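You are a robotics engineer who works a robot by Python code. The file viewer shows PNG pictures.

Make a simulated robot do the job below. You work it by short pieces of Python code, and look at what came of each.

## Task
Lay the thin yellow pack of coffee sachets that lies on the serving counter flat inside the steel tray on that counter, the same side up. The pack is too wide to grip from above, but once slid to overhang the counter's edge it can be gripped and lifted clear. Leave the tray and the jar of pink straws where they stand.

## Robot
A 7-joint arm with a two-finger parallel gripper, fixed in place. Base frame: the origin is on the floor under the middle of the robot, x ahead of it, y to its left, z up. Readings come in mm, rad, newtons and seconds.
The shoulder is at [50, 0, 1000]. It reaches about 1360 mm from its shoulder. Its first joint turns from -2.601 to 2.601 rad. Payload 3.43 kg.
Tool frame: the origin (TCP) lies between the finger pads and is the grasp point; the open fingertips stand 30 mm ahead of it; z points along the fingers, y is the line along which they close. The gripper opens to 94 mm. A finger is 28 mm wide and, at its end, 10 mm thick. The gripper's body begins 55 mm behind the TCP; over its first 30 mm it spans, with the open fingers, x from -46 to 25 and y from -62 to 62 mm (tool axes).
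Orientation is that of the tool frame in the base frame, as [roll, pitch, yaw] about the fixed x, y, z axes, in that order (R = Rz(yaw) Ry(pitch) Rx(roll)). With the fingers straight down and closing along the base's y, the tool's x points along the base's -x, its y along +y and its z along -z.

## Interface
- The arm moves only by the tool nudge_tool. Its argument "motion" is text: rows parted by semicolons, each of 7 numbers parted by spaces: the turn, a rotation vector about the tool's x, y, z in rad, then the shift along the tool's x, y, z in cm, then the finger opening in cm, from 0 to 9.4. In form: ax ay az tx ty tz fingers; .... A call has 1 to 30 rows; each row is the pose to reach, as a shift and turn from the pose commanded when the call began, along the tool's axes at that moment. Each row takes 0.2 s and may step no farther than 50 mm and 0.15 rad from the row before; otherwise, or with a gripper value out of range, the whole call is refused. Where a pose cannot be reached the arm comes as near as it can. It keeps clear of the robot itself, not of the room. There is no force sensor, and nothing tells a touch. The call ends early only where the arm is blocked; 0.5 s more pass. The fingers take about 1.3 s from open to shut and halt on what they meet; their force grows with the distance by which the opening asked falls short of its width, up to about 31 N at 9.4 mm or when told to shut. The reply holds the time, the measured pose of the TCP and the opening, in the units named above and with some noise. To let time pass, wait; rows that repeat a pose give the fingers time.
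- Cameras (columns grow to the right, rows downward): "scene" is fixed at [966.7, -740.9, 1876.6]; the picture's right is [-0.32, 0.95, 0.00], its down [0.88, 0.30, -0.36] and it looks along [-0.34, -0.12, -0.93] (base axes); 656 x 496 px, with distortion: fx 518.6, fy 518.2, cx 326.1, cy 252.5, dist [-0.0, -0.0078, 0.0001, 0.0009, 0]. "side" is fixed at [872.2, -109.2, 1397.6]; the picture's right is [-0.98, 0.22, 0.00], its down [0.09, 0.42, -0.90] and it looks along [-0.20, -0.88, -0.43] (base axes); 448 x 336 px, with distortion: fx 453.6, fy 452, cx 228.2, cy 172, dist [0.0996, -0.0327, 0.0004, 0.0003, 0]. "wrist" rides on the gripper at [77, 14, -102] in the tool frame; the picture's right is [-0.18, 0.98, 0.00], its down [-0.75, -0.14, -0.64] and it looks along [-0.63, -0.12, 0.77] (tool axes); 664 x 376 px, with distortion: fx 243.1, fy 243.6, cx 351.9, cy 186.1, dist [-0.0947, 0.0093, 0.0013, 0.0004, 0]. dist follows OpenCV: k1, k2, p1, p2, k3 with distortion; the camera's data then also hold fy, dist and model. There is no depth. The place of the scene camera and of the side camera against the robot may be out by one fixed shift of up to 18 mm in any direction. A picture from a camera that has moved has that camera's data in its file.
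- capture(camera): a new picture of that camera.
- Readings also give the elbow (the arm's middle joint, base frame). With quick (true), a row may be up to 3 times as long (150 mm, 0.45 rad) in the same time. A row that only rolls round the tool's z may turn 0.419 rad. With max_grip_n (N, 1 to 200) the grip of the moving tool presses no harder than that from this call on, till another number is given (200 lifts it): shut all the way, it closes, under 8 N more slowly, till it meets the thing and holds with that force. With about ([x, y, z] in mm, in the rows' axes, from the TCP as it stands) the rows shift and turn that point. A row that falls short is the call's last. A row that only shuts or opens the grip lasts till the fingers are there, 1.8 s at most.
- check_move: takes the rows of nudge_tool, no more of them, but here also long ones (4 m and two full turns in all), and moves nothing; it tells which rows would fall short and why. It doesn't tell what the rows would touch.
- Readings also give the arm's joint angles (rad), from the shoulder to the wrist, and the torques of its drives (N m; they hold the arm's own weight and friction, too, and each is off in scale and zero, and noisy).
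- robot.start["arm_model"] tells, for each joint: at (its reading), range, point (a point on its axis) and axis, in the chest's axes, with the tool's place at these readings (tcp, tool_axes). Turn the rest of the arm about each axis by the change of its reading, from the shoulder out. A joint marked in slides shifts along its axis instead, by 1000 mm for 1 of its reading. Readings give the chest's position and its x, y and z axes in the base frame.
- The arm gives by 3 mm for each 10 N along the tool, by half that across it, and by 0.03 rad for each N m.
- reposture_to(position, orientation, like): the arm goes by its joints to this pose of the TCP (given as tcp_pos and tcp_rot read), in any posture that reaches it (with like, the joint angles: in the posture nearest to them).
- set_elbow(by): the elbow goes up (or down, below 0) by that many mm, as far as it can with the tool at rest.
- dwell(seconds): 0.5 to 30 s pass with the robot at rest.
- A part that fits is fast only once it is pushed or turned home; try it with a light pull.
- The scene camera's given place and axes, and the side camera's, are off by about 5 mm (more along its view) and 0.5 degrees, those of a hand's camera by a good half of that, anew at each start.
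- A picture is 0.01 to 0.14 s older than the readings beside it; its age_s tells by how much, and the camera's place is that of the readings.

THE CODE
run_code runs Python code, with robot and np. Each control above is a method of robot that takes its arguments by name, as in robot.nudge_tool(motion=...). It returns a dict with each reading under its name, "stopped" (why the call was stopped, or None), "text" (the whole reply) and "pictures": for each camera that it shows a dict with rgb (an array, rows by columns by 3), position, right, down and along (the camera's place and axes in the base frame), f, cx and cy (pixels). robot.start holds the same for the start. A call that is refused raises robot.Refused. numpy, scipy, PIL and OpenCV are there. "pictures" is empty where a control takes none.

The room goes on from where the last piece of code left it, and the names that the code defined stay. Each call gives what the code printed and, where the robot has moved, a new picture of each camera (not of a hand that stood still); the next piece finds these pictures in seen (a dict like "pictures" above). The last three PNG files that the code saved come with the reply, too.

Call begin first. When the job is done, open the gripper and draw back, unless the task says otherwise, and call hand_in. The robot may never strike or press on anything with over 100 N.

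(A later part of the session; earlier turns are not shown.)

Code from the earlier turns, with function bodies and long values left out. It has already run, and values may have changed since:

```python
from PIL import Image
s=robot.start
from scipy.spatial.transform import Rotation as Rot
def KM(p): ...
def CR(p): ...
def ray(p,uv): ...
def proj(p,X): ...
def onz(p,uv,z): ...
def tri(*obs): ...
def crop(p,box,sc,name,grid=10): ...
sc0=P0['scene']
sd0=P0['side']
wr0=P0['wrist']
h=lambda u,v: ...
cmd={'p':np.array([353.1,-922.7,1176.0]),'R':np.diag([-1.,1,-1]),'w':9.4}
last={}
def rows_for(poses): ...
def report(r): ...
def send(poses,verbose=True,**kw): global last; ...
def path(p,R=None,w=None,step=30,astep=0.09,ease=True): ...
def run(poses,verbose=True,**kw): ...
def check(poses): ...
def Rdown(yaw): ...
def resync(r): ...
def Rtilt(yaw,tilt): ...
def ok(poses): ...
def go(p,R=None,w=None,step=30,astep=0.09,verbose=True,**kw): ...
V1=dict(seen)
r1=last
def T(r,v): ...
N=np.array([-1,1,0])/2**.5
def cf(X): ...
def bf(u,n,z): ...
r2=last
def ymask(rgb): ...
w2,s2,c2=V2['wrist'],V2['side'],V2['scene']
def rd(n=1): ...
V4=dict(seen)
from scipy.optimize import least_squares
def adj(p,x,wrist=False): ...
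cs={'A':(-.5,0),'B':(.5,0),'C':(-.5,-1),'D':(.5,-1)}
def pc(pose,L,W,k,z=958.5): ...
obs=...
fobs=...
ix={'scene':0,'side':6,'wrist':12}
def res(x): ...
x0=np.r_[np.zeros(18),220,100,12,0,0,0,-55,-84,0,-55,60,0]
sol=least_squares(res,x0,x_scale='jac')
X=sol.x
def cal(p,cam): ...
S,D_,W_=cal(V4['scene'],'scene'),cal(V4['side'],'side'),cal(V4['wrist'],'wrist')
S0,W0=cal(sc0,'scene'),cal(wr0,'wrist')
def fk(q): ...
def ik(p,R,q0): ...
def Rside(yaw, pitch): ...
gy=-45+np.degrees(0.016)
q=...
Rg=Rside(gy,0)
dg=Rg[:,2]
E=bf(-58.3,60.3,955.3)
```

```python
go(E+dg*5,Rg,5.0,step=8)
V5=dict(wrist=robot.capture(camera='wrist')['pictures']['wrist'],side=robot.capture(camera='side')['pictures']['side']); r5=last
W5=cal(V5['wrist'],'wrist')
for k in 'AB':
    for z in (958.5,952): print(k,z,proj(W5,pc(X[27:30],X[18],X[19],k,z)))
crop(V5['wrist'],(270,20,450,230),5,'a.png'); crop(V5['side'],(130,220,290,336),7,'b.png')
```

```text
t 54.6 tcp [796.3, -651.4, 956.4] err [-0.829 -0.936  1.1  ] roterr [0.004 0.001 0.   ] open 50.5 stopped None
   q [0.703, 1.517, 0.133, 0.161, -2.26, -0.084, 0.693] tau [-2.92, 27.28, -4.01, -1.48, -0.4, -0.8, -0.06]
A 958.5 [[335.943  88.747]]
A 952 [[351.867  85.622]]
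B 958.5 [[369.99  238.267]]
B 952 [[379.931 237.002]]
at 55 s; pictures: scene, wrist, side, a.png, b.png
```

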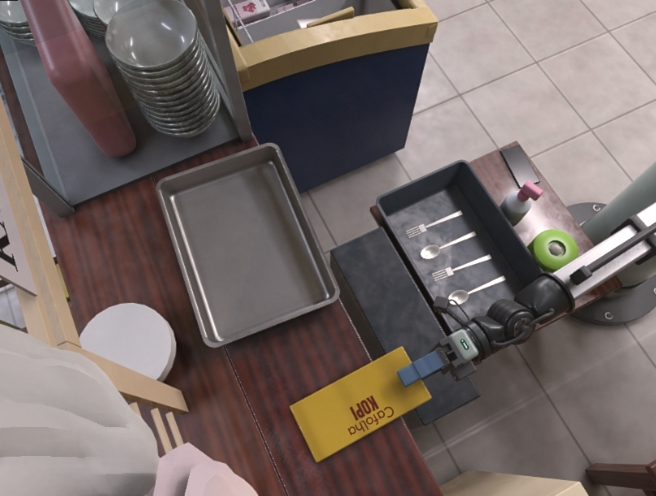

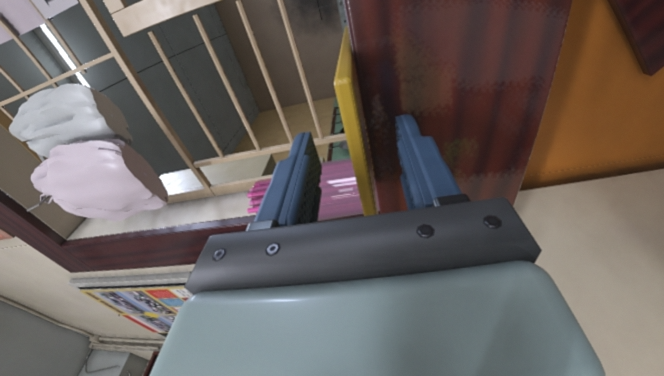

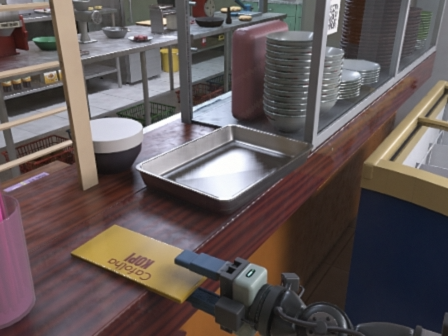

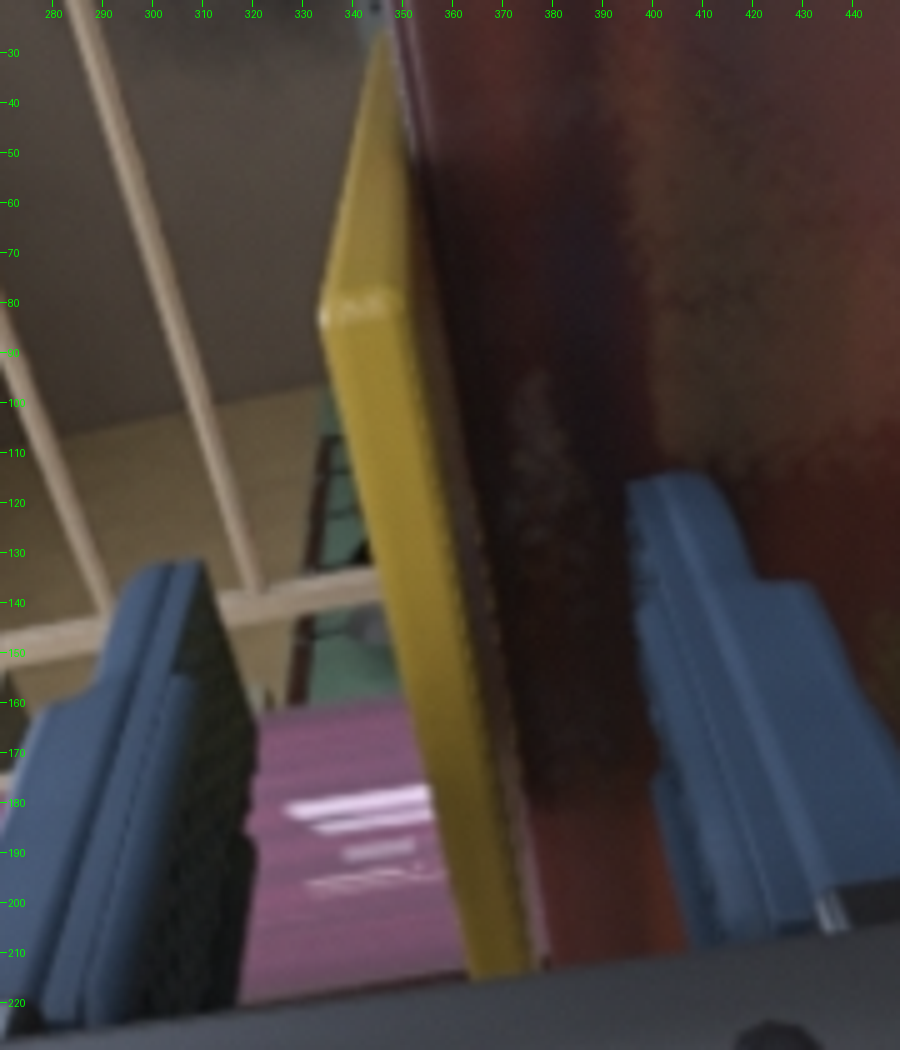

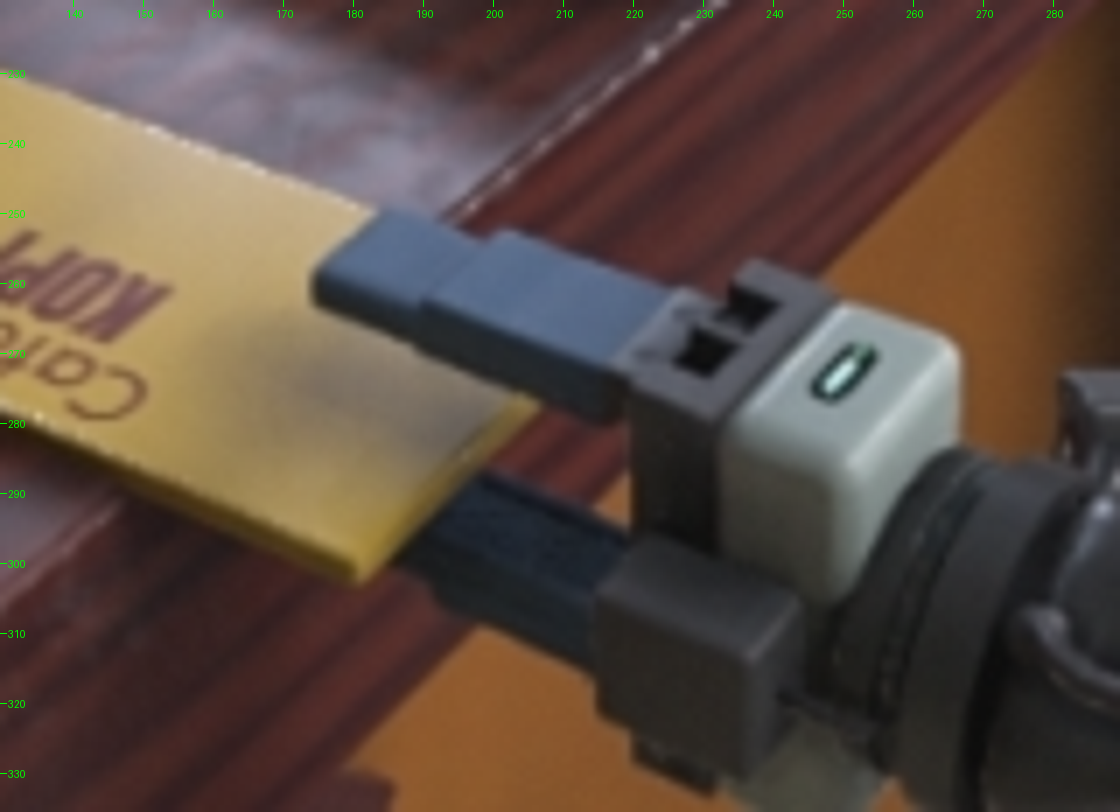

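```python
send([(cmd['p'],Rg,2.0)]*2)
send([(cmd['p'],Rg,0.0)]*3,max_grip_n=28)
print(robot.dwell(seconds=0.5)['opening'])
go(cmd['p']+[0,0,15],Rg,0.0,step=3)
```

```text
t 55.8 tcp [796.2, -651.3, 956.4] err [-0.929 -0.836  1.1  ] roterr [0.004 0.001 0.   ] open 20.3 stopped None
   q [0.703, 1.517, 0.133, 0.161, -2.258, -0.084, 0.691] tau [-3.34, 26.46, -3.07, -1.48, -0.25, -0.86, -0.18]
t 57.2 tcp [796.2, -651.3, 956.3] err [-0.929 -0.836  1.   ] roterr [-0.002 -0.003  0.001] open 11.6 stopped None
   q [0.703, 1.515, 0.133, 0.161, -2.311, -0.087, 0.742] tau [-1.58, 27.39, -3.59, -1.76, -0.32, -0.94, -0.26]
11.6
t 59.6 tcp [797.8, -650.6, 971.1] err [ 0.671 -0.136  0.8  ] roterr [-0.001  0.     0.001] open 11.6 stopped None
   q [0.703, 1.534, 0.133, 0.161, -2.096, -0.075, 0.525] tau [-2.45, 28.7, -2.14, -0.56, -0.27, -0.85, -0.17]
at 60 s; pictures: scene, wrist, side
```

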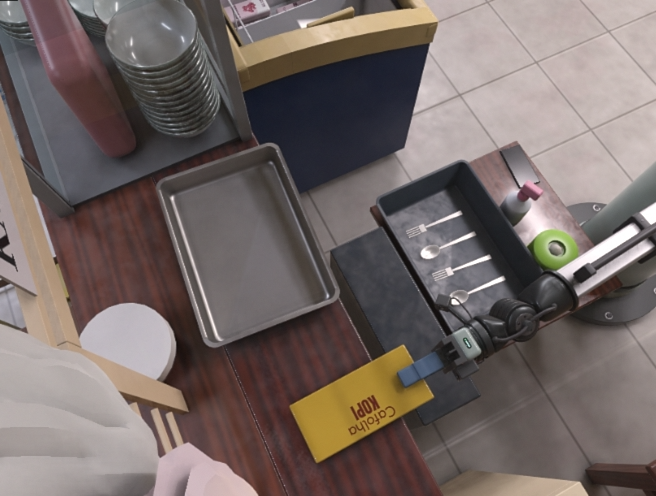

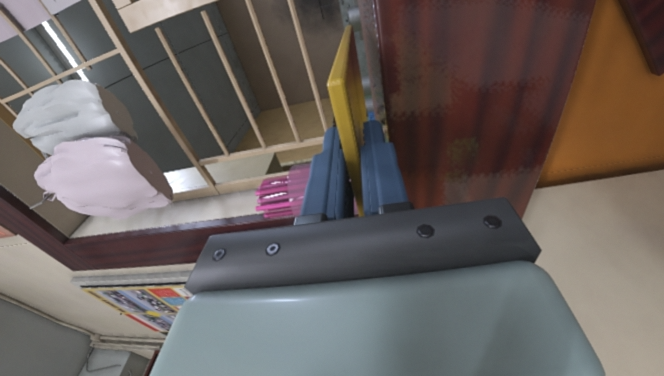

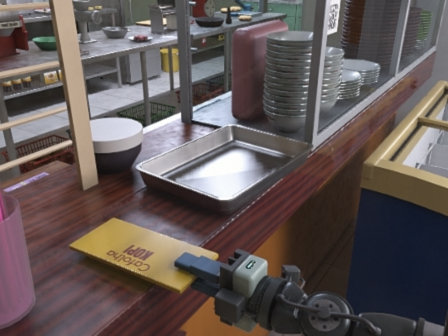

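```python
V6=dict(seen); r6=last
crop(V6['wrist'],(290,15,430,230),5,'a.png'); crop(V6['side'],(60,205,270,330),6,'b.png')
D6=cal(V6['side'],'side'); S6=cal(V6['scene'],'scene')
for v in [(48.5,-3.2,-5),(-48.5,-3.2,-5),(48.5,-3.2,212),(-48.5,-3.2,212)]: print(v,proj(D6,T(r6,v)),proj(S6,T(r6,v)))
```

```text
(48.5, -3.2, -5) [[217.618 254.085]] [[403.125 345.018]]
(-48.5, -3.2, -5) [[179.453 290.31 ]] [[432.902 396.977]]
(48.5, -3.2, 212) [[113.046 216.231]] [[289.075 405.34 ]]
(-48.5, -3.2, 212) [[ 68.441 243.595]] [[315.819 461.837]]
at 60 s; pictures: a.png, b.png
```

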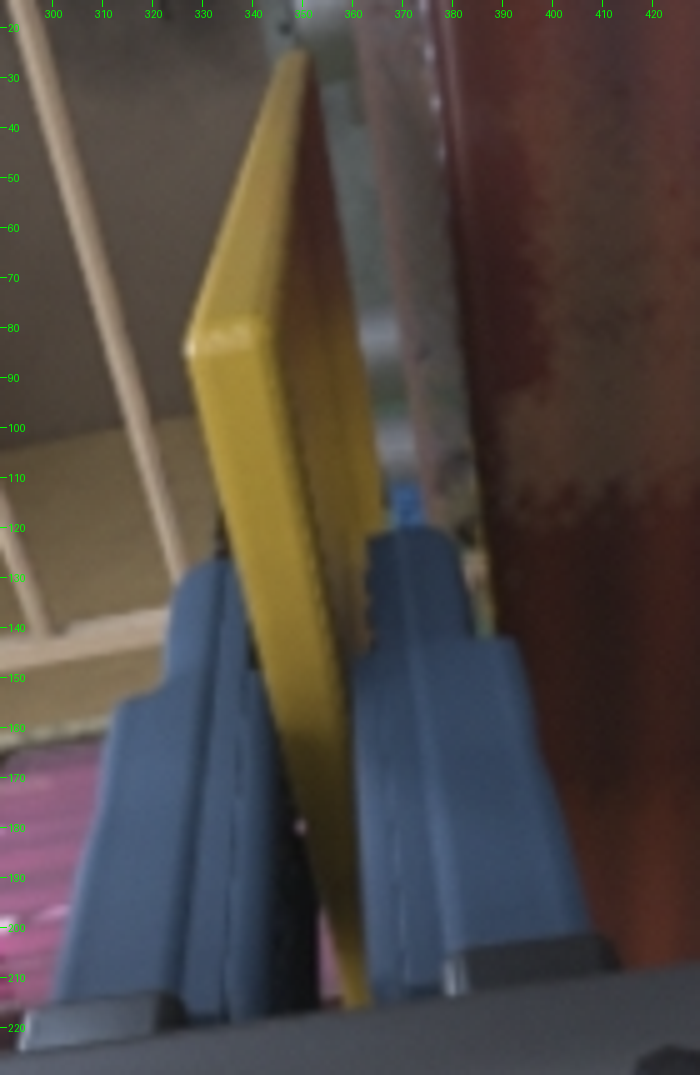

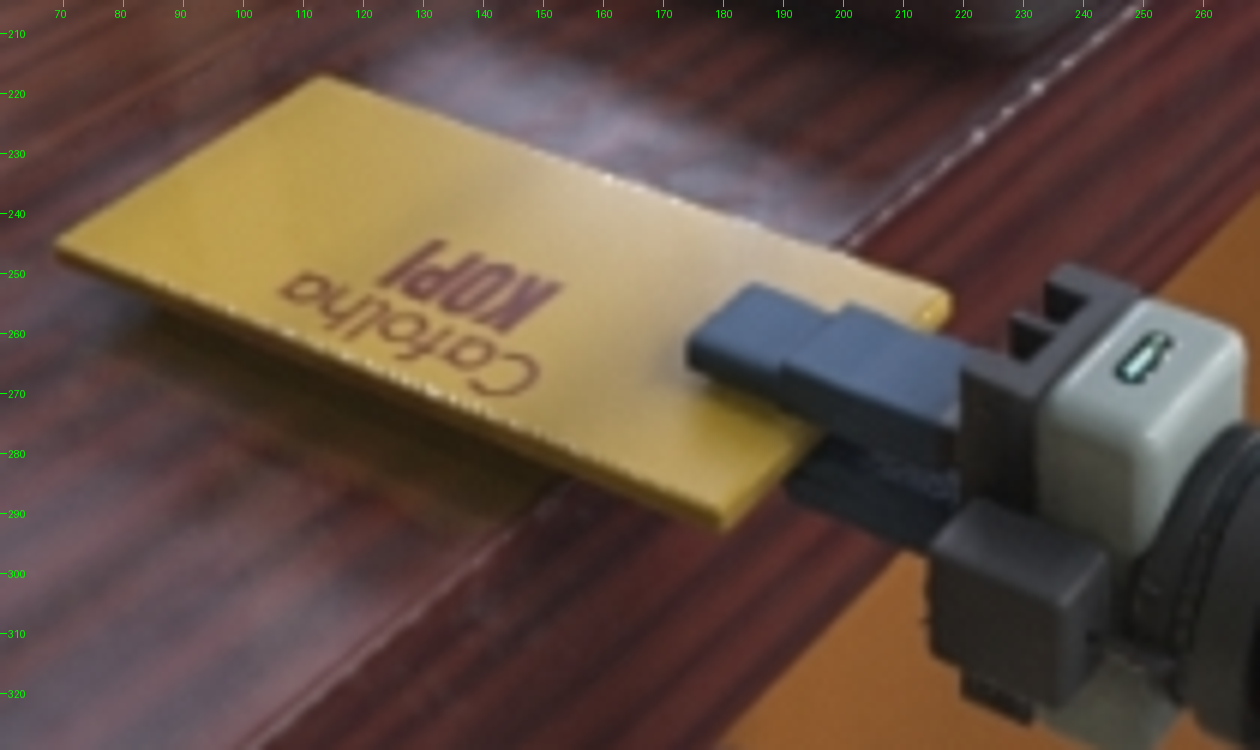

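```python
go(cmd['p']+[0,0,45],Rside(-50,0),0.0,step=6,astep=0.03)
go(bf(-110,50,1085),Rside(-68,0),0.0,step=15,astep=0.05)
hy=-132.3
go(bf(-290,-70,1100),Rside(hy,5),0.0,step=15,astep=0.06)
```

```text
t 61.9 tcp [798.8, -650.4, 1016.9] err [1.671 0.064 1.6  ] roterr [ 0.003 -0.002  0.001] open 11.6 stopped None
   q [0.677, 1.593, 0.134, 0.161, -1.459, -0.195, -0.113] tau [-2.6, 27.58, -1.07, 1.54, -0.65, 0.08, 0.0]
t 64.2 tcp [763.3, -691.1, 1086.6] err [-0.963 -0.274  1.6  ] roterr [-0.    -0.004  0.004] open 11.6 stopped None
   q [0.67, 1.677, 0.147, 0.173, -1.388, -0.524, -0.208] tau [-2.31, 29.01, 2.99, 2.17, -1.0, 0.32, 0.05]
t 68.6 tcp [721.5, -903.0, 1102.2] err [-0.337 -0.042  2.2  ] roterr [ 0.002 -0.006  0.003] open 11.6 stopped None
   q [0.754, 1.679, 0.293, 0.318, -1.478, -1.562, -0.105] tau [-3.4, 38.16, 2.5, 1.98, -1.56, 0.06, -0.02]
at 69 s; pictures: scene, wrist, side
```

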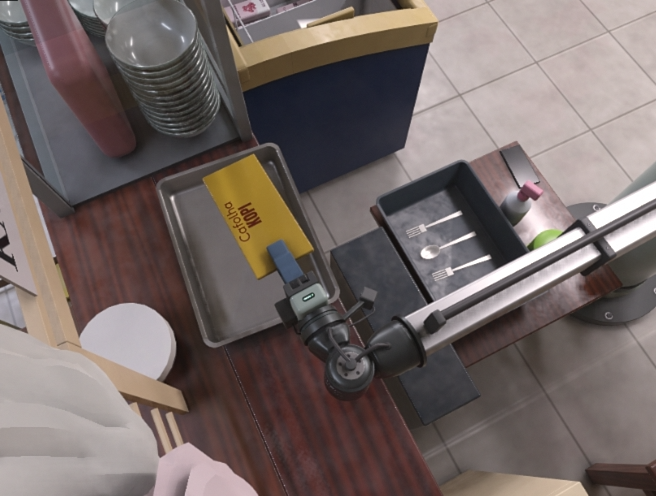

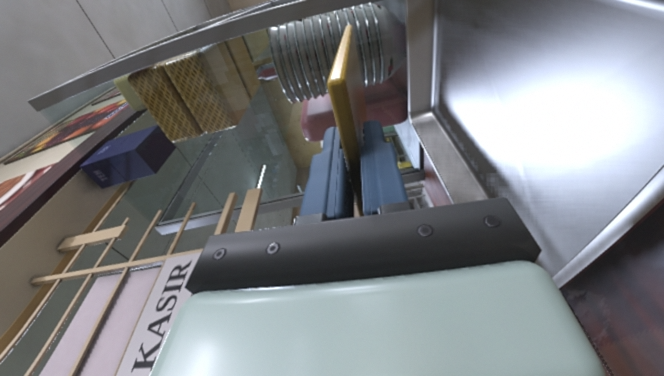

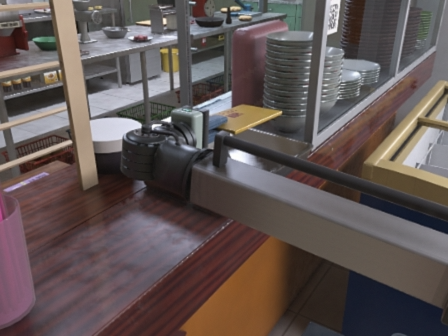

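```python
ZF=954.5; Pf=bf(-534,-96,ZF); far=np.array([0,3.3,212.])
Rp=Rside(hy,21)
go(Pf+[0,0,60]-Rp@far,Rp,0.0,step=10,astep=0.04)
go(Pf+[0,0,15]-Rp@far,Rp,0.0,step=6)
dh=np.array([np.cos(np.radians(hy)),np.sin(np.radians(hy)),0])
R55=Rside(hy,55)
for back in (200,217,235):
    check([(Pf-dh*back+[0,0,8]-R55@np.array([0,40,30.]),R55,8.0)])
```

```text
t 70.9 tcp [700.5, -947.8, 1096.5] err [0.407 0.565 2.945] roterr [-0.    -0.003  0.004] open 11.6 stopped None
   q [0.808, 1.721, 0.305, 0.33, -1.194, -1.559, -0.162] tau [-2.16, 37.74, 4.61, 5.32, -1.47, 0.14, 0.0]
t 73.1 tcp [700.1, -948.7, 1051.3] err [ 0.007 -0.335  2.745] roterr [-0.    -0.003  0.004] open 11.6 stopped None
   q [0.808, 1.681, 0.302, 0.326, -1.196, -1.543, -0.126] tau [-1.92, 37.43, 2.43, 2.77, -1.54, -0.03, 0.03]
every row is in reach
every row is in reach
every row is in reach
at 73 s; pictures: scene, wrist, side
```

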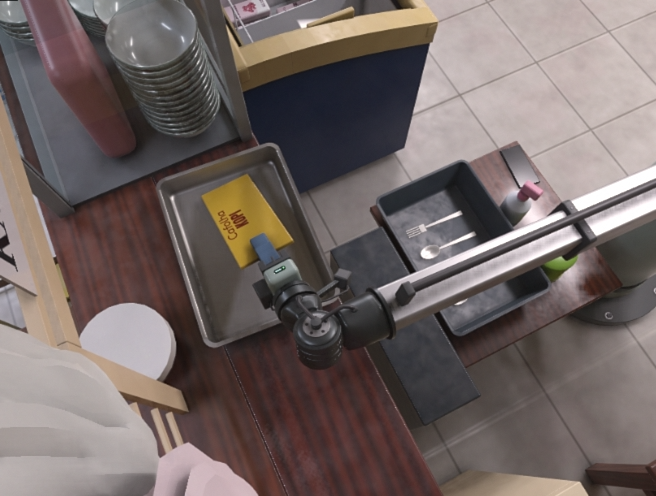

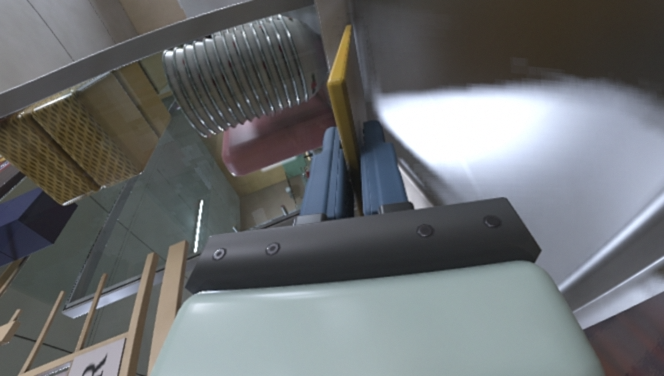

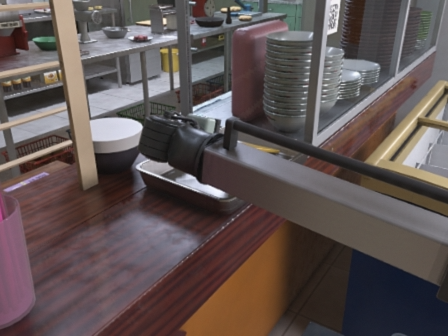

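```python
def tipcol():
    im=robot.capture(camera='wrist')['pictures']['wrist']['rgb'].astype(float)
    y=np.clip((im[...,0]+im[...,1])/2-im[...,2]-25,0,None)[28:45,330:362]
    return (y.sum(0)*np.arange(330,362)).sum()/y.sum()
c0=tipcol(); print(c0)
for hh in (8,4,1,-1,-3,-5,-7):
    r=go(Pf+[0,0,hh]-Rp@far,Rp,0.0,step=4,verbose=False)
    c=tipcol(); print(hh,'far z',round(T(r,far)[2],1),round(c,2),r['opening'],r['joint torques'])
    if c<c0-0.9: break
```

```text
345.40840336134454
8 far z 964.9 345.36 11.6 [-2.65, 38.26, 3.14, 3.58, -1.7, 0.29, 0.09]
4 far z 960.6 345.3 11.6 [-2.24, 38.42, 0.81, 3.26, -1.55, 0.29, 0.0]
1 far z 958.5 345.16 11.6 [-3.84, 37.85, 3.38, 1.76, -1.5, -0.03, 0.02]
-1 far z 956.9 344.11 11.6 [-1.25, 36.7, 1.44, 1.79, -1.24, 0.02, 0.05]
at 75 s; pictures: scene, wrist, side
```

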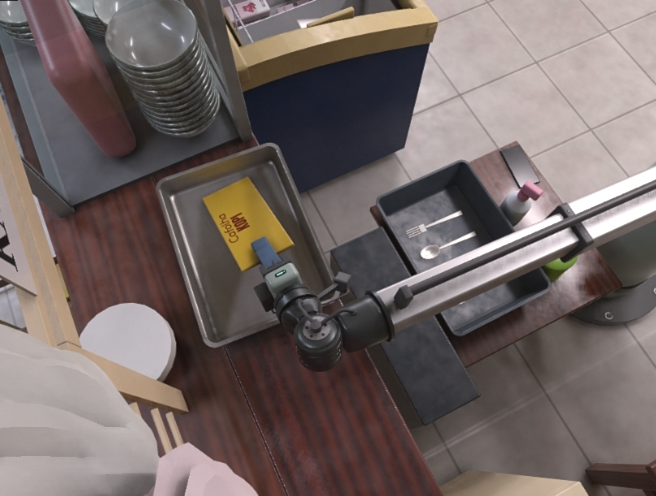

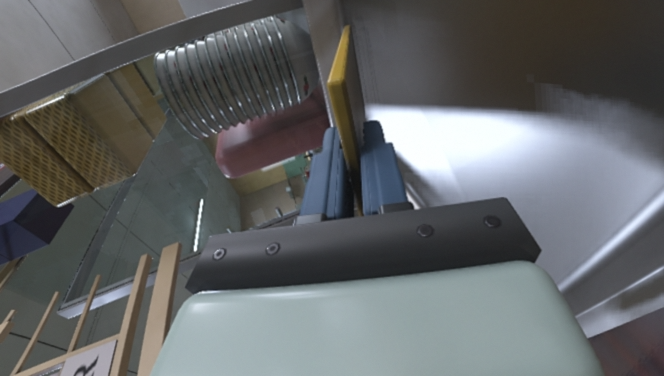

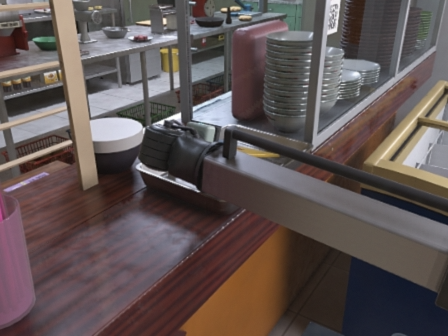

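```python
send([(cmd['p'],Rp,w_) for w_ in [1.6,1.6,1.6]+list(np.arange(2.0,8.01,0.4))])
V7=dict(wrist=robot.capture(camera='wrist')['pictures']['wrist']); crop(V7['wrist'],(250,0,560,240),4,'a.png')
```

```text
t 80.2 tcp [700.7, -948.9, 1035.1] err [ 0.607 -0.535  2.545] roterr [-0.002 -0.003  0.003] open 80.1 stopped None
   q [0.808, 1.665, 0.302, 0.326, -1.197, -1.538, -0.113] tau [-3.11, 39.04, 3.0, 1.28, -1.25, 0.11, 0.17]
at 80 s; pictures: scene, wrist, side, a.png
```

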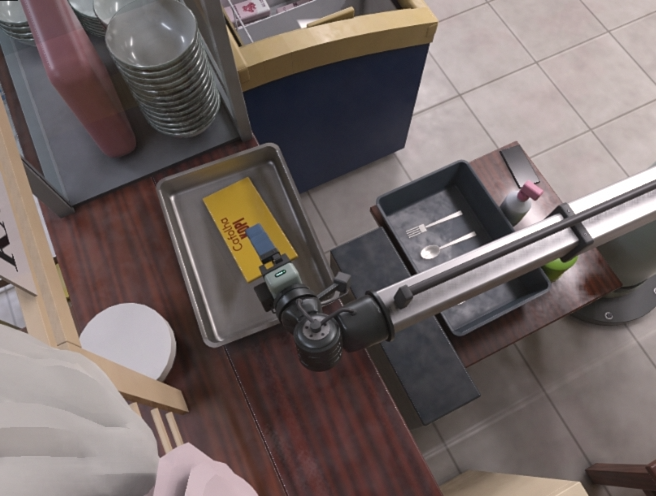

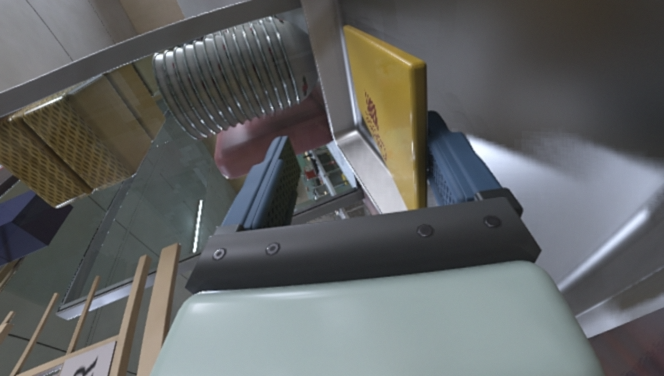

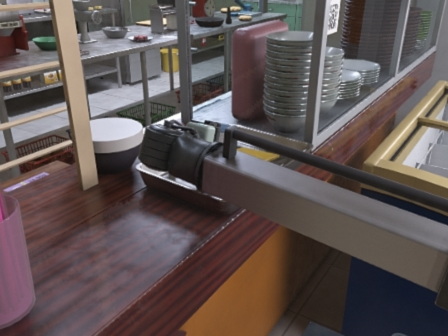

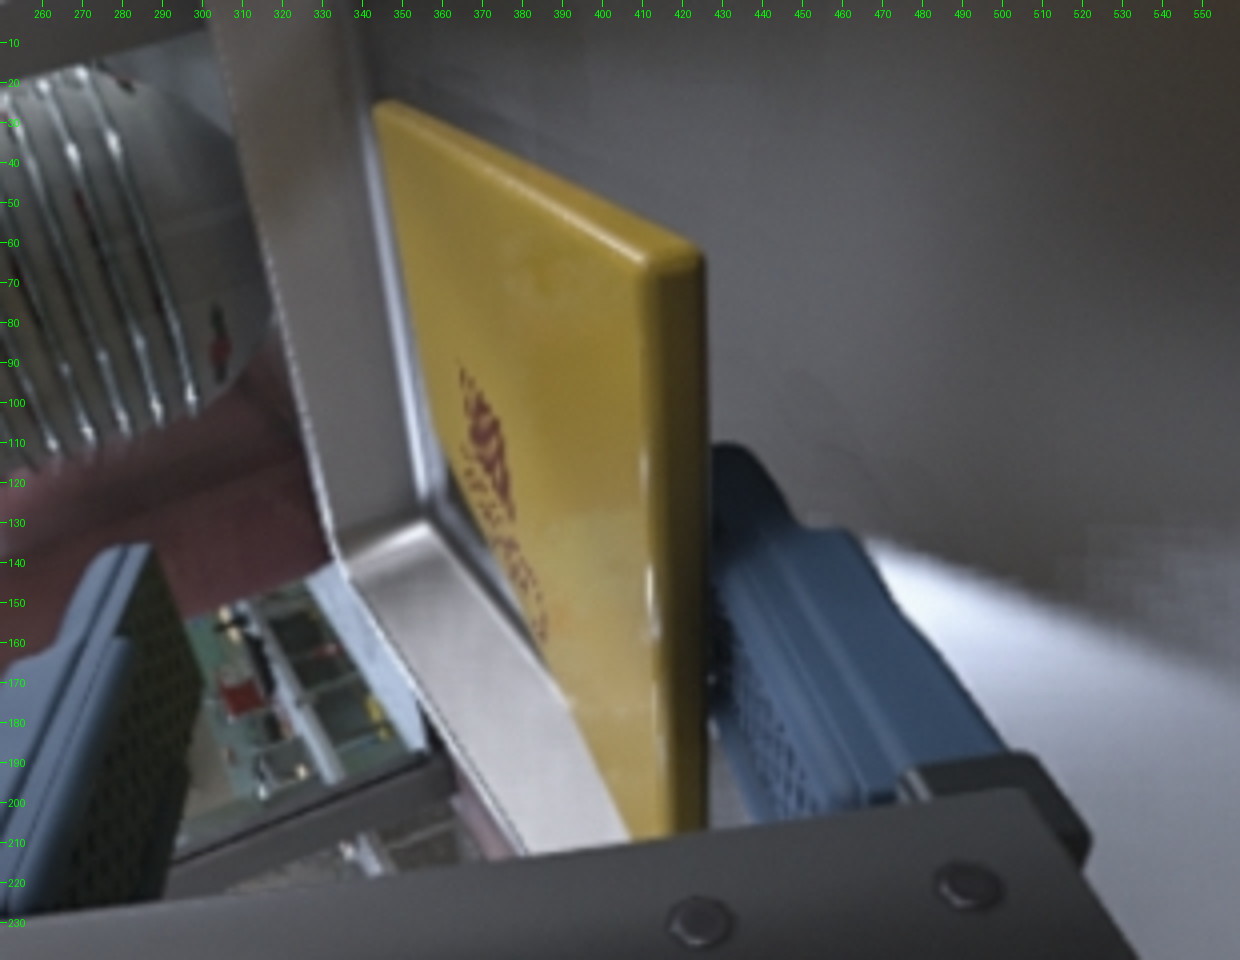

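```python
cp=np.array([0,37.5,-4.]); tipo=np.array([0,50,30.])
C0=cmd['p']+cmd['R']@cp; print(C0,cf(C0))
Rq=Rside(hy,52); zc1=956+2.5-(Rq@(tipo-cp))[2]; print(zc1)
ps=[]
for t_ in np.linspace(0,1,19)[1:]:
    R_=Rside(hy,21+31*t_); C_=C0+[0,0,(zc1-C0[2])*t_]-dh*1.0*t_; ps.append((C_-R_@cp,R_,8.0))
print([round((p_+R_@tipo)[2],1) for p_,R_,_ in ps])
assert ok(ps); run(ps); print('tip',T(last,tipo),cf(T(last,tipo)))
```

```text
[ 711.651 -935.663  998.979] [-320.328  -85.923  998.979]
992.9881340641992
[np.float64(974.0), np.float64(972.9), np.float64(971.8), np.float64(970.7), np.float64(969.6), np.float64(968.6), np.float64(967.6), np.float64(966.7), np.float64(965.7), np.float64(964.8), np.float64(963.9), np.float64(963.0), np.float64(962.2), np.float64(961.4), np.float64(960.6), np.float64(959.9), np.float64(959.2), np.float64(958.5)]
t 84.1 tcp [693.0, -959.2, 1016.6] err [ 2.221 -0.599  3.677] roterr [-0.006  0.003  0.001] open 80.1 stopped None
   q [0.874, 1.723, 0.309, 0.333, -0.661, -1.604, -0.201] tau [-2.58, 38.44, 3.43, 4.94, -0.77, -0.01, -0.18]
tip [ 706.923 -944.04   962.045] [-329.594  -88.504  962.045]
at 84 s; pictures: scene, wrist, side
```

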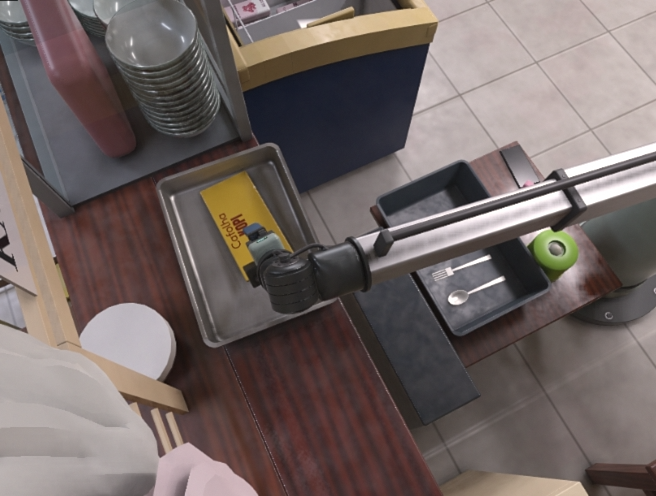

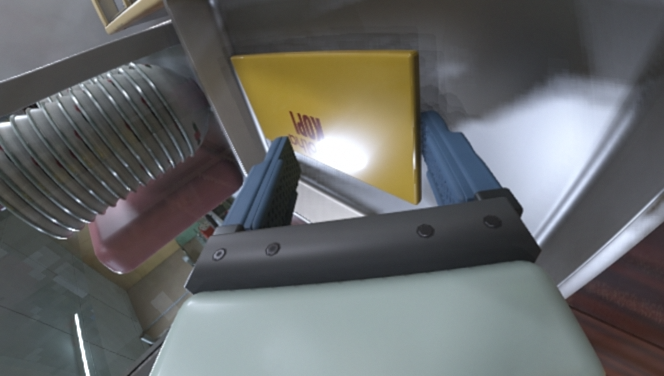

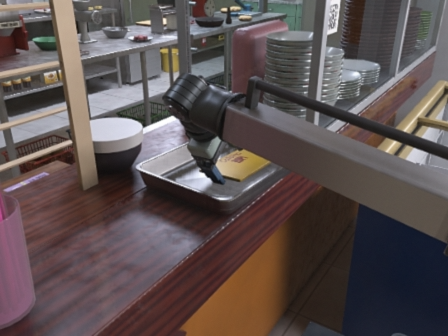

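```python
go(cmd['p']-dh*25+[0,0,-2],Rq,8.0,step=2); print('tip',cf(T(last,tipo)))
```

```text
t 87.7 tcp [709.3, -941.2, 1013.6] err [ 1.696 -1.089  2.677] roterr [-0.007  0.001  0.001] open 79.8 stopped None
   q [0.853, 1.721, 0.309, 0.332, -0.663, -1.614, -0.182] tau [-2.75, 36.87, 5.07, 3.05, -0.9, 0.01, -0.13]
tip [-305.335  -87.411  959.045]
at 88 s; pictures: scene, wrist, side
```

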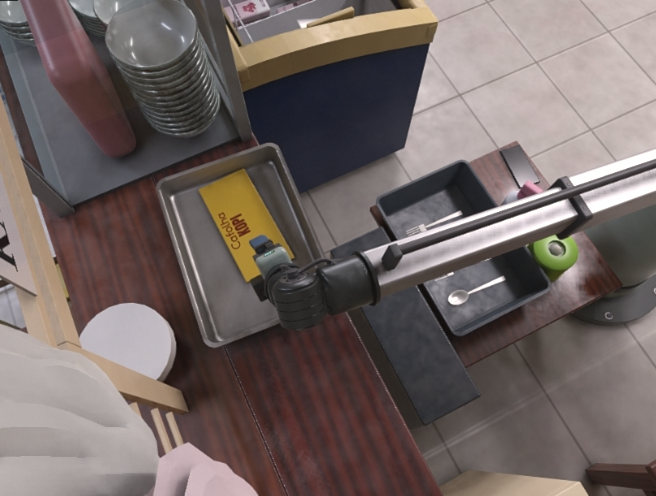

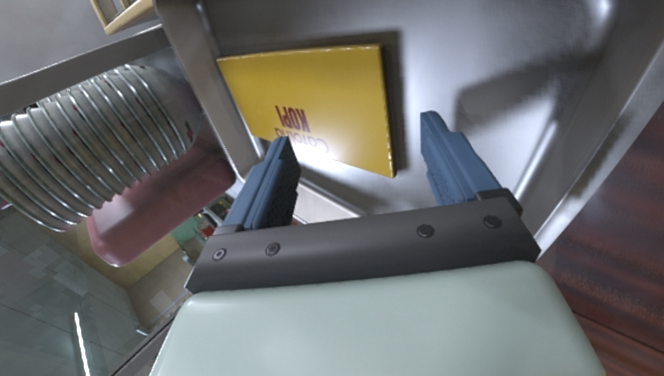

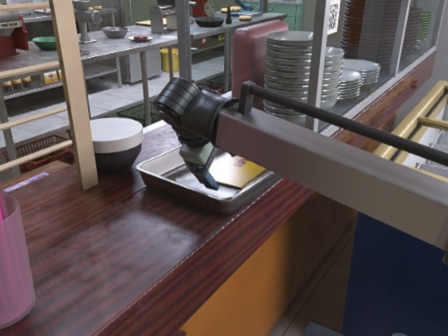

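```python
go(cmd['p']+[0,0,50]+N*8,Rq,8.0,step=10)
V8=robot.capture(camera='wrist')['pictures']['wrist']
go(bf(-330,-20,1140),Rside(-115,60),9.4,step=20)
V9=robot.capture(camera='wrist')['pictures']['wrist']
go(bf(-400,30,1150),Rtilt(45,15),9.4,step=20)
V10=dict(wrist=robot.capture(camera='wrist')['pictures']['wrist'])
crop(V8,(180,20,460,240),4,'a.png'); crop(V10['wrist'],(200,30,520,210),4,'b.png')
```

```text
t 89.8 tcp [702.2, -934.5, 1063.7] err [ 0.253 -0.046  2.777] roterr [-0.007  0.001  0.001] open 79.8 stopped None
   q [0.853, 1.766, 0.309, 0.332, -0.665, -1.649, -0.211] tau [-1.39, 36.04, 6.33, 4.03, -0.9, -0.08, -0.11]
t 91.6 tcp [658.6, -896.3, 1142.0] err [ 0.403 -0.413  2.   ] roterr [-0.    -0.001  0.001] open 94.0 stopped None
   q [0.892, 1.866, 0.281, 0.302, -0.466, -1.613, -0.534] tau [-1.62, 33.74, 9.69, 7.52, -0.72, 0.08, 0.05]
t 94.0 tcp [573.5, -911.1, 1152.4] err [ 0.156 -1.07   2.4  ] roterr [-0.001 -0.007 -0.001] open 94.0 stopped None
   q [1.063, 1.904, 0.267, 0.29, 0.075, -1.648, -0.262] tau [-3.31, 33.49, 11.25, 9.29, 0.01, 0.36, -0.05]
at 94 s; pictures: scene, wrist, side, a.png, b.png
```

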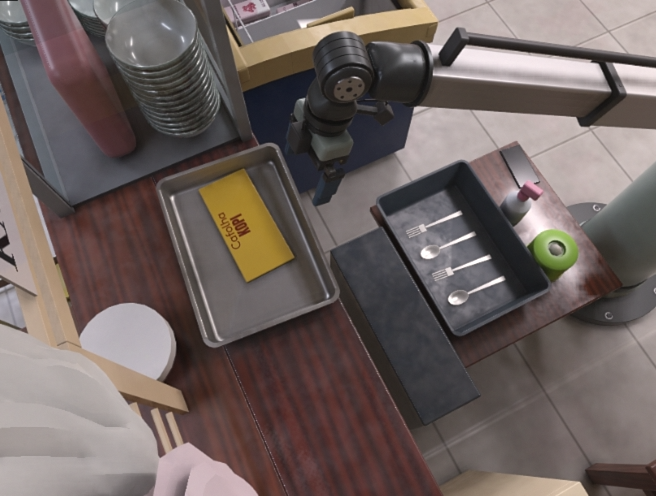

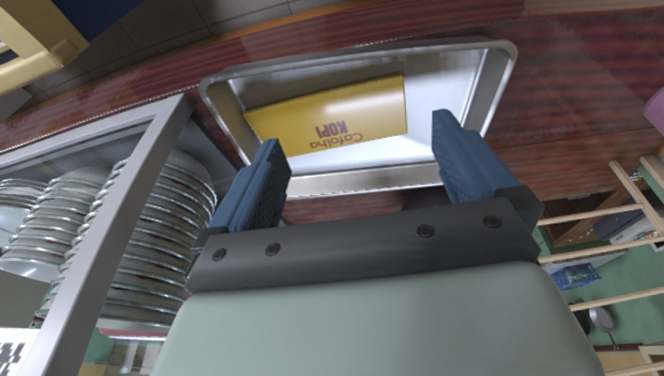

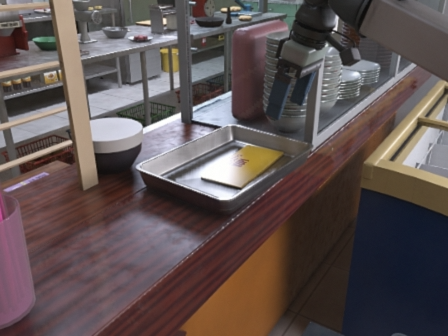

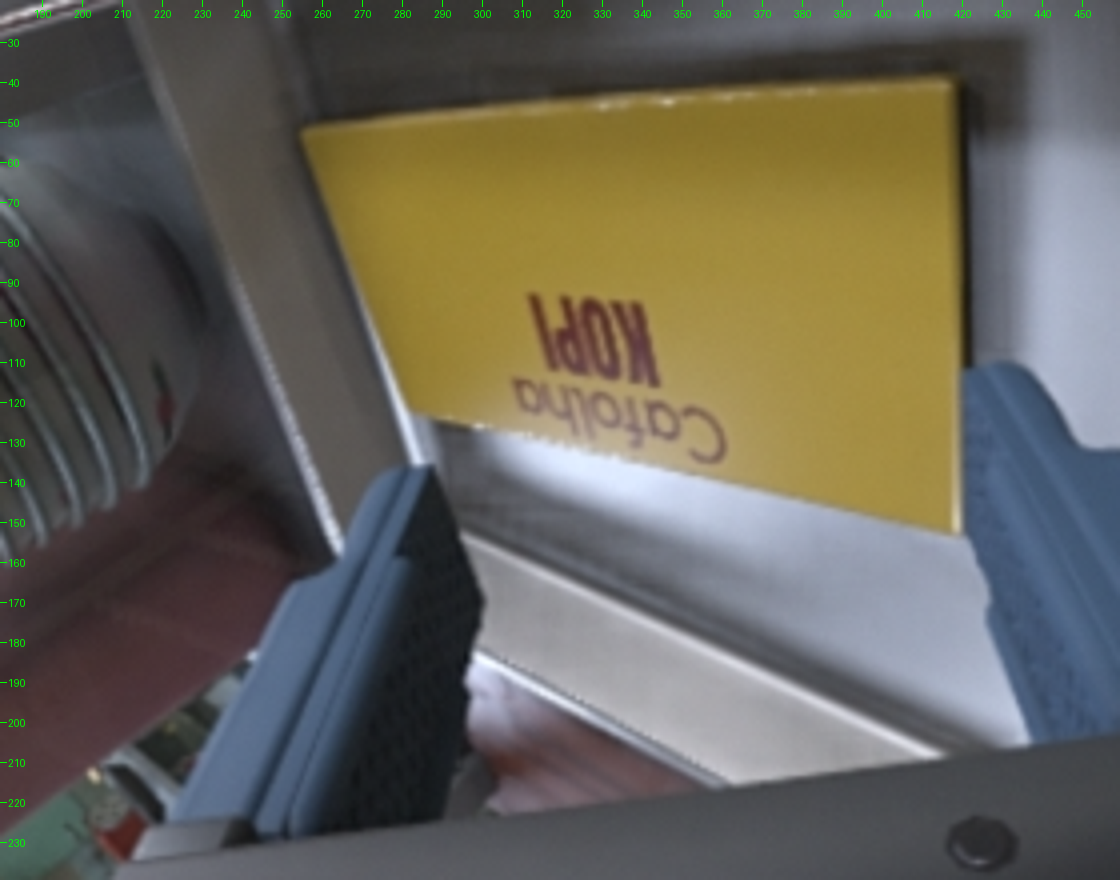

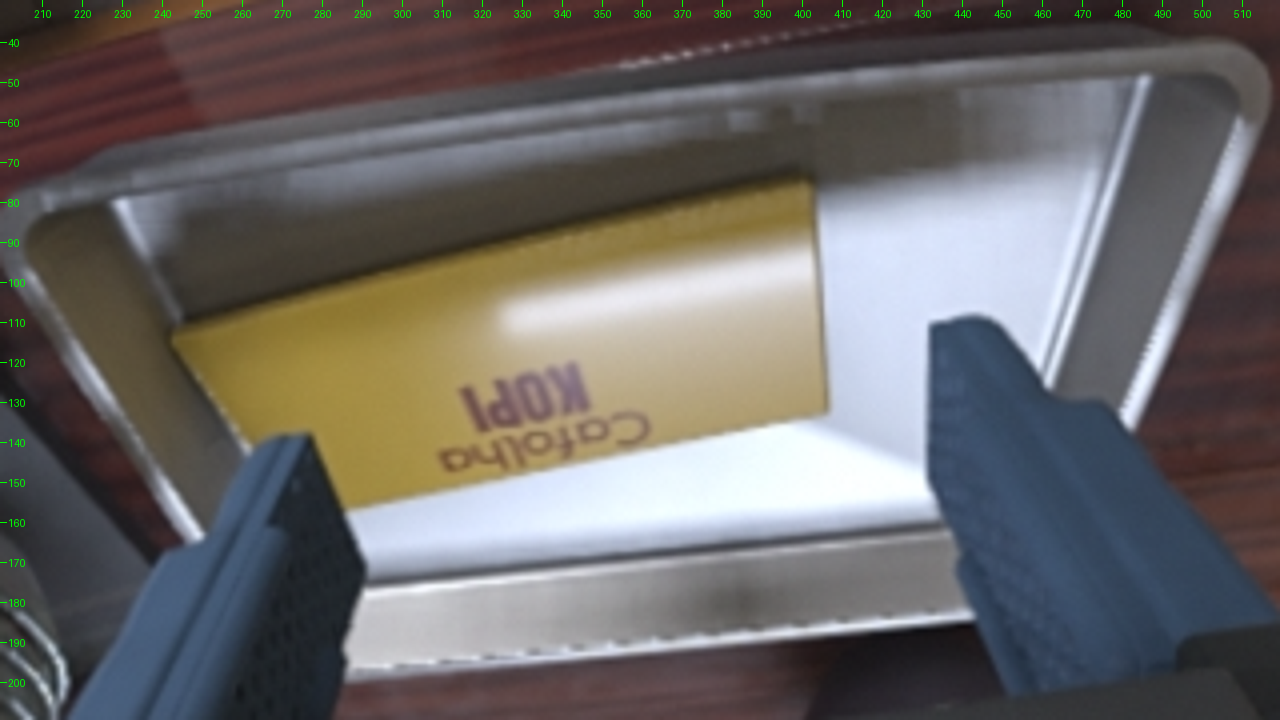

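```python
V11=dict(seen)
crop(V11['scene'],(185,155,305,295),8,'a.png'); crop(V11['side'],(185,130,305,205),10,'b.png')
d1=np.abs(V11['scene']['rgb'].astype(int)-sc0['rgb']).sum(2); d2=np.abs(V11['side']['rgb'].astype(int)-sd0['rgb']).sum(2)
im=np.zeros((496,656+448),np.uint8); im[:,:656]=np.clip(d1*2,0,255); im[:336,656:]=np.clip(d2*2,0,255); Image.fromarray(im).save('c.png')
```

```text
at 94 s; pictures: a.png, b.png, c.png
```

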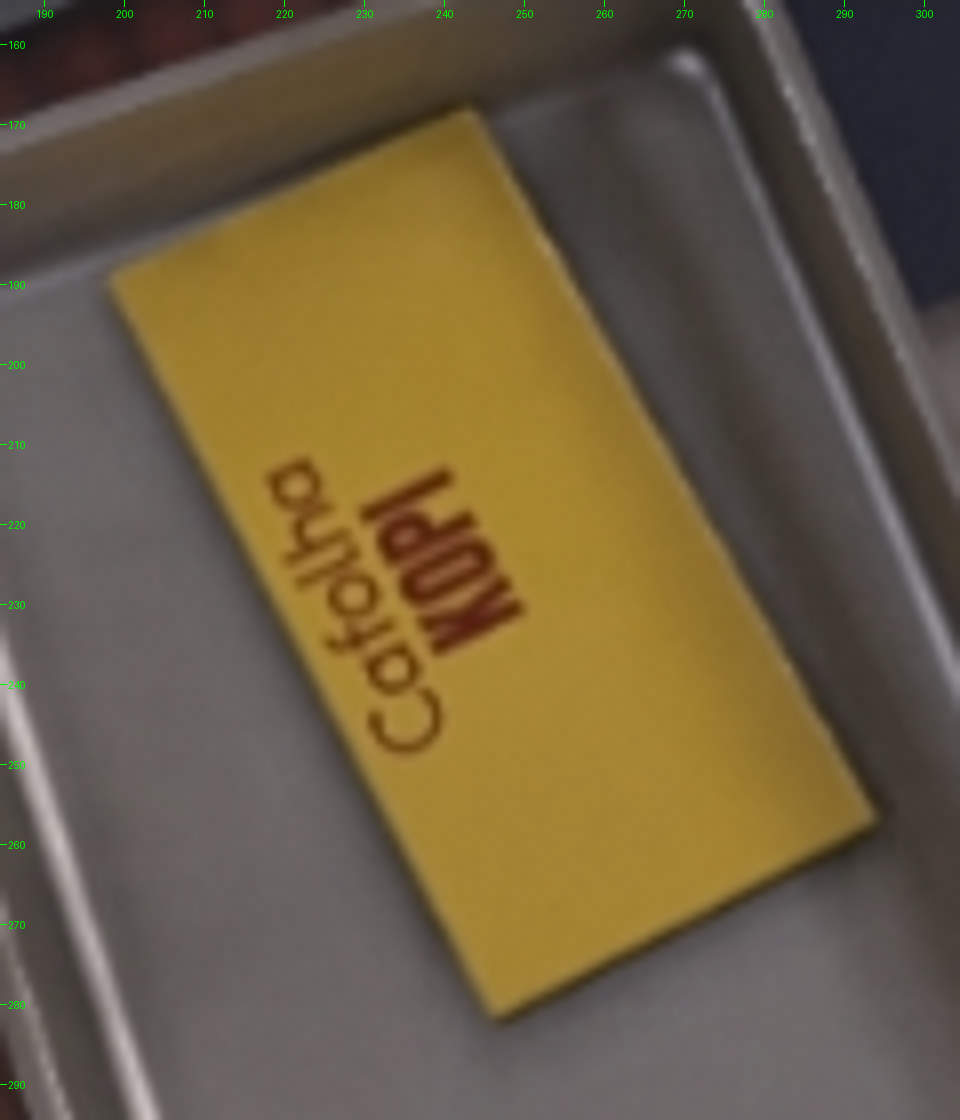

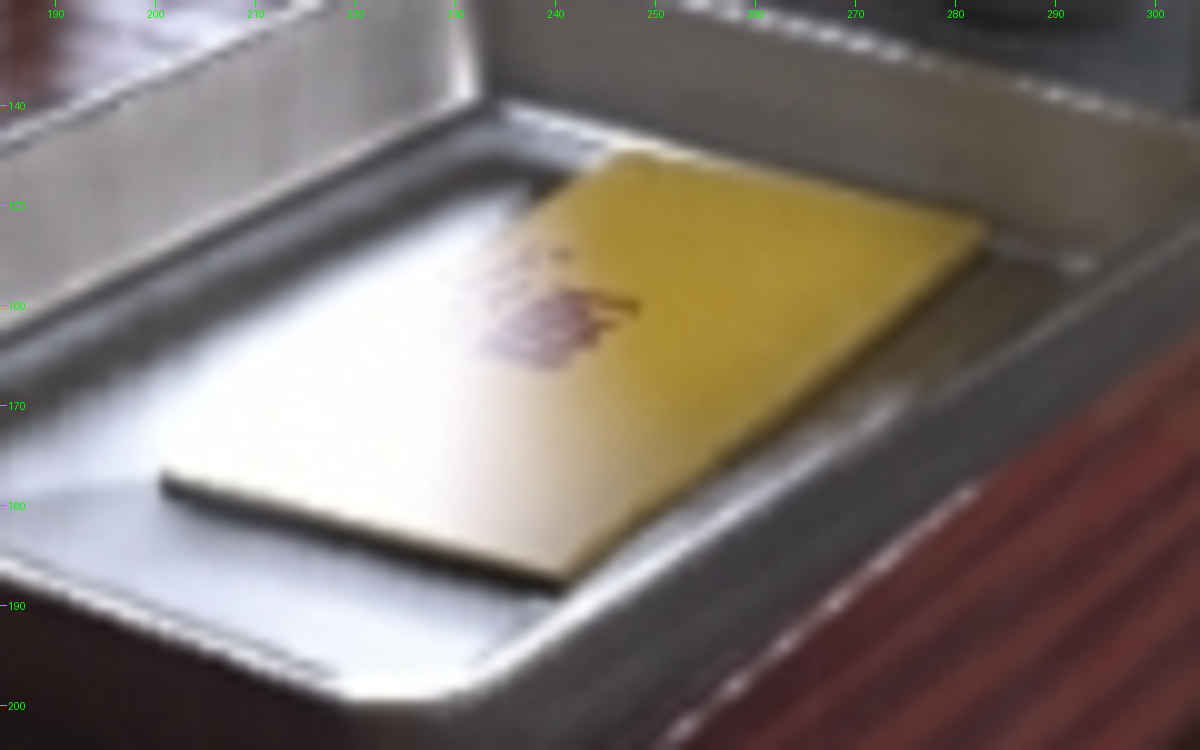

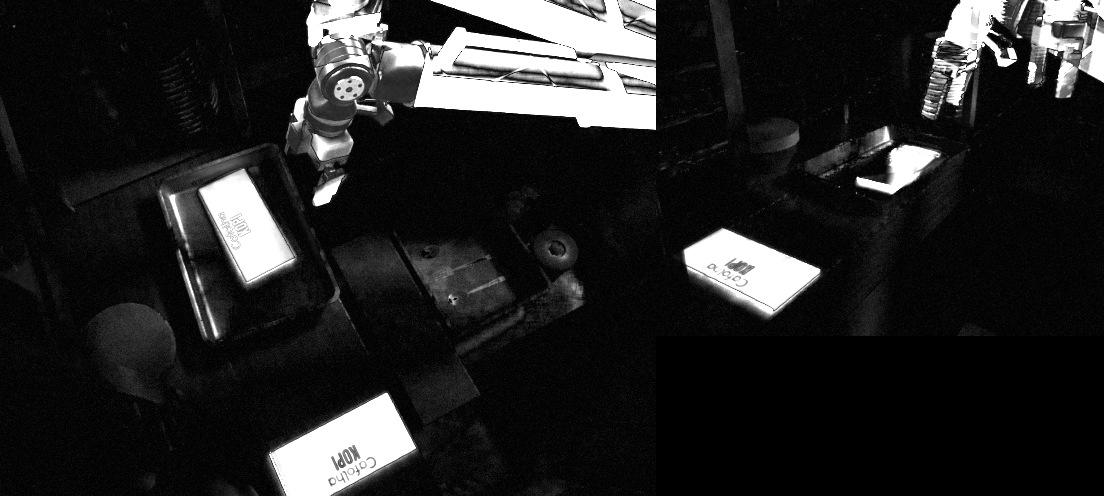

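```python
S,D_,Wa,Wb=cal(V11['scene'],'scene'),cal(V11['side'],'side'),cal(V8,'wrist'),cal(V10['wrist'],'wrist')
for nm,o in {'far front':[(S,(243.3,167.8)),(D_,(283.5,151.5)),(Wa,(254.5,52)),(Wb,(242.5,115))],
 'far inner':[(S,(197.7,189)),(D_,(247,144.3)),(Wa,(282,122))],
 'near inner':[(S,(246.2,282)),(D_,(200.5,176)),(Wa,(419,153.5)),(Wb,(406.5,132.5))],
 'near front':[(S,(294.3,256.7)),(D_,(241,187)),(Wa,(417.5,39.5)),(Wb,(402,76))]}.items():
    Xp,e=tri(*o); print(nm,cf(Xp),e, cf(tri(*o[:2])[0]))
```

```text
far front [-558.313  -48.525  961.156] [1.2, 0.3, 0.7, 1.5] [-557.227  -48.325  961.392]
far inner [-553.576 -146.982  959.917] [0.3, 0.7, 1.0] [-553.071 -147.275  960.608]
near inner [-337.214 -137.101  961.013] [2.2, 1.4, 1.5, 0.8] [-334.722 -136.83   963.277]
near front [-341.923  -38.57   960.827] [1.2, 0.6, 1.1, 1.9] [-340.363  -38.197  961.802]
at 94 s; pictures: none, as the robot has not moved
```

```python
go(bf(-380,170,1170),Rtilt(45,22),9.4,step=20); r=robot.dwell(seconds=2)
```

```text
t 96.3 tcp [488.3, -798.0, 1170.4] err [-0.191 -1.108  0.4  ] roterr [-0.007 -0.003 -0.003] open 94.0 stopped None
   q [1.093, 1.974, 0.194, 0.215, 0.112, -1.599, -0.283] tau [-3.29, 27.25, 14.06, 11.07, -0.13, 0.42, 0.02]
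at 98 s; pictures: scene, wrist, side
```

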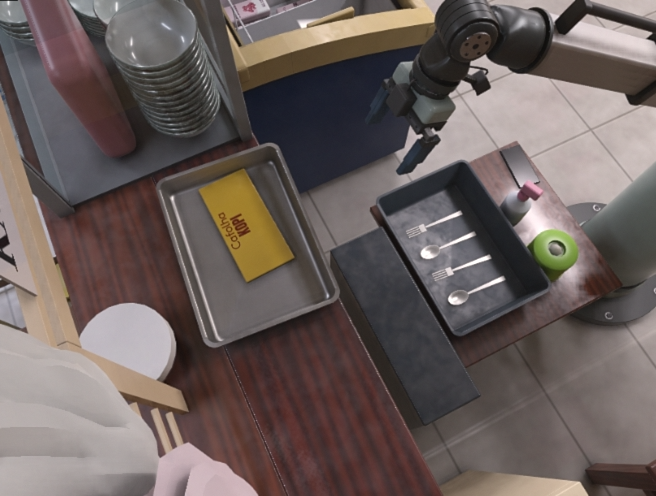

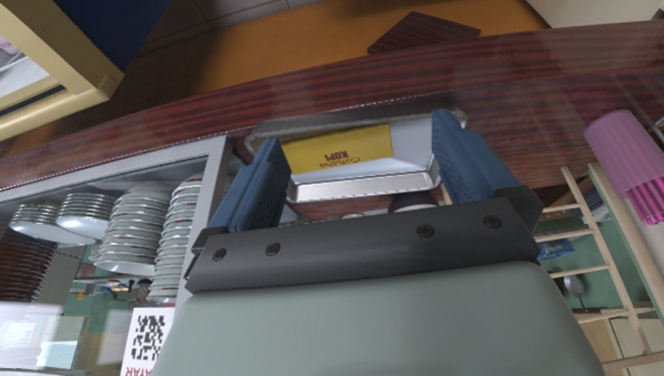

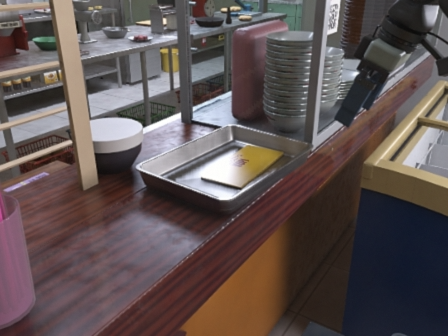

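Request:
hand_in()

```text
Handed in.
```

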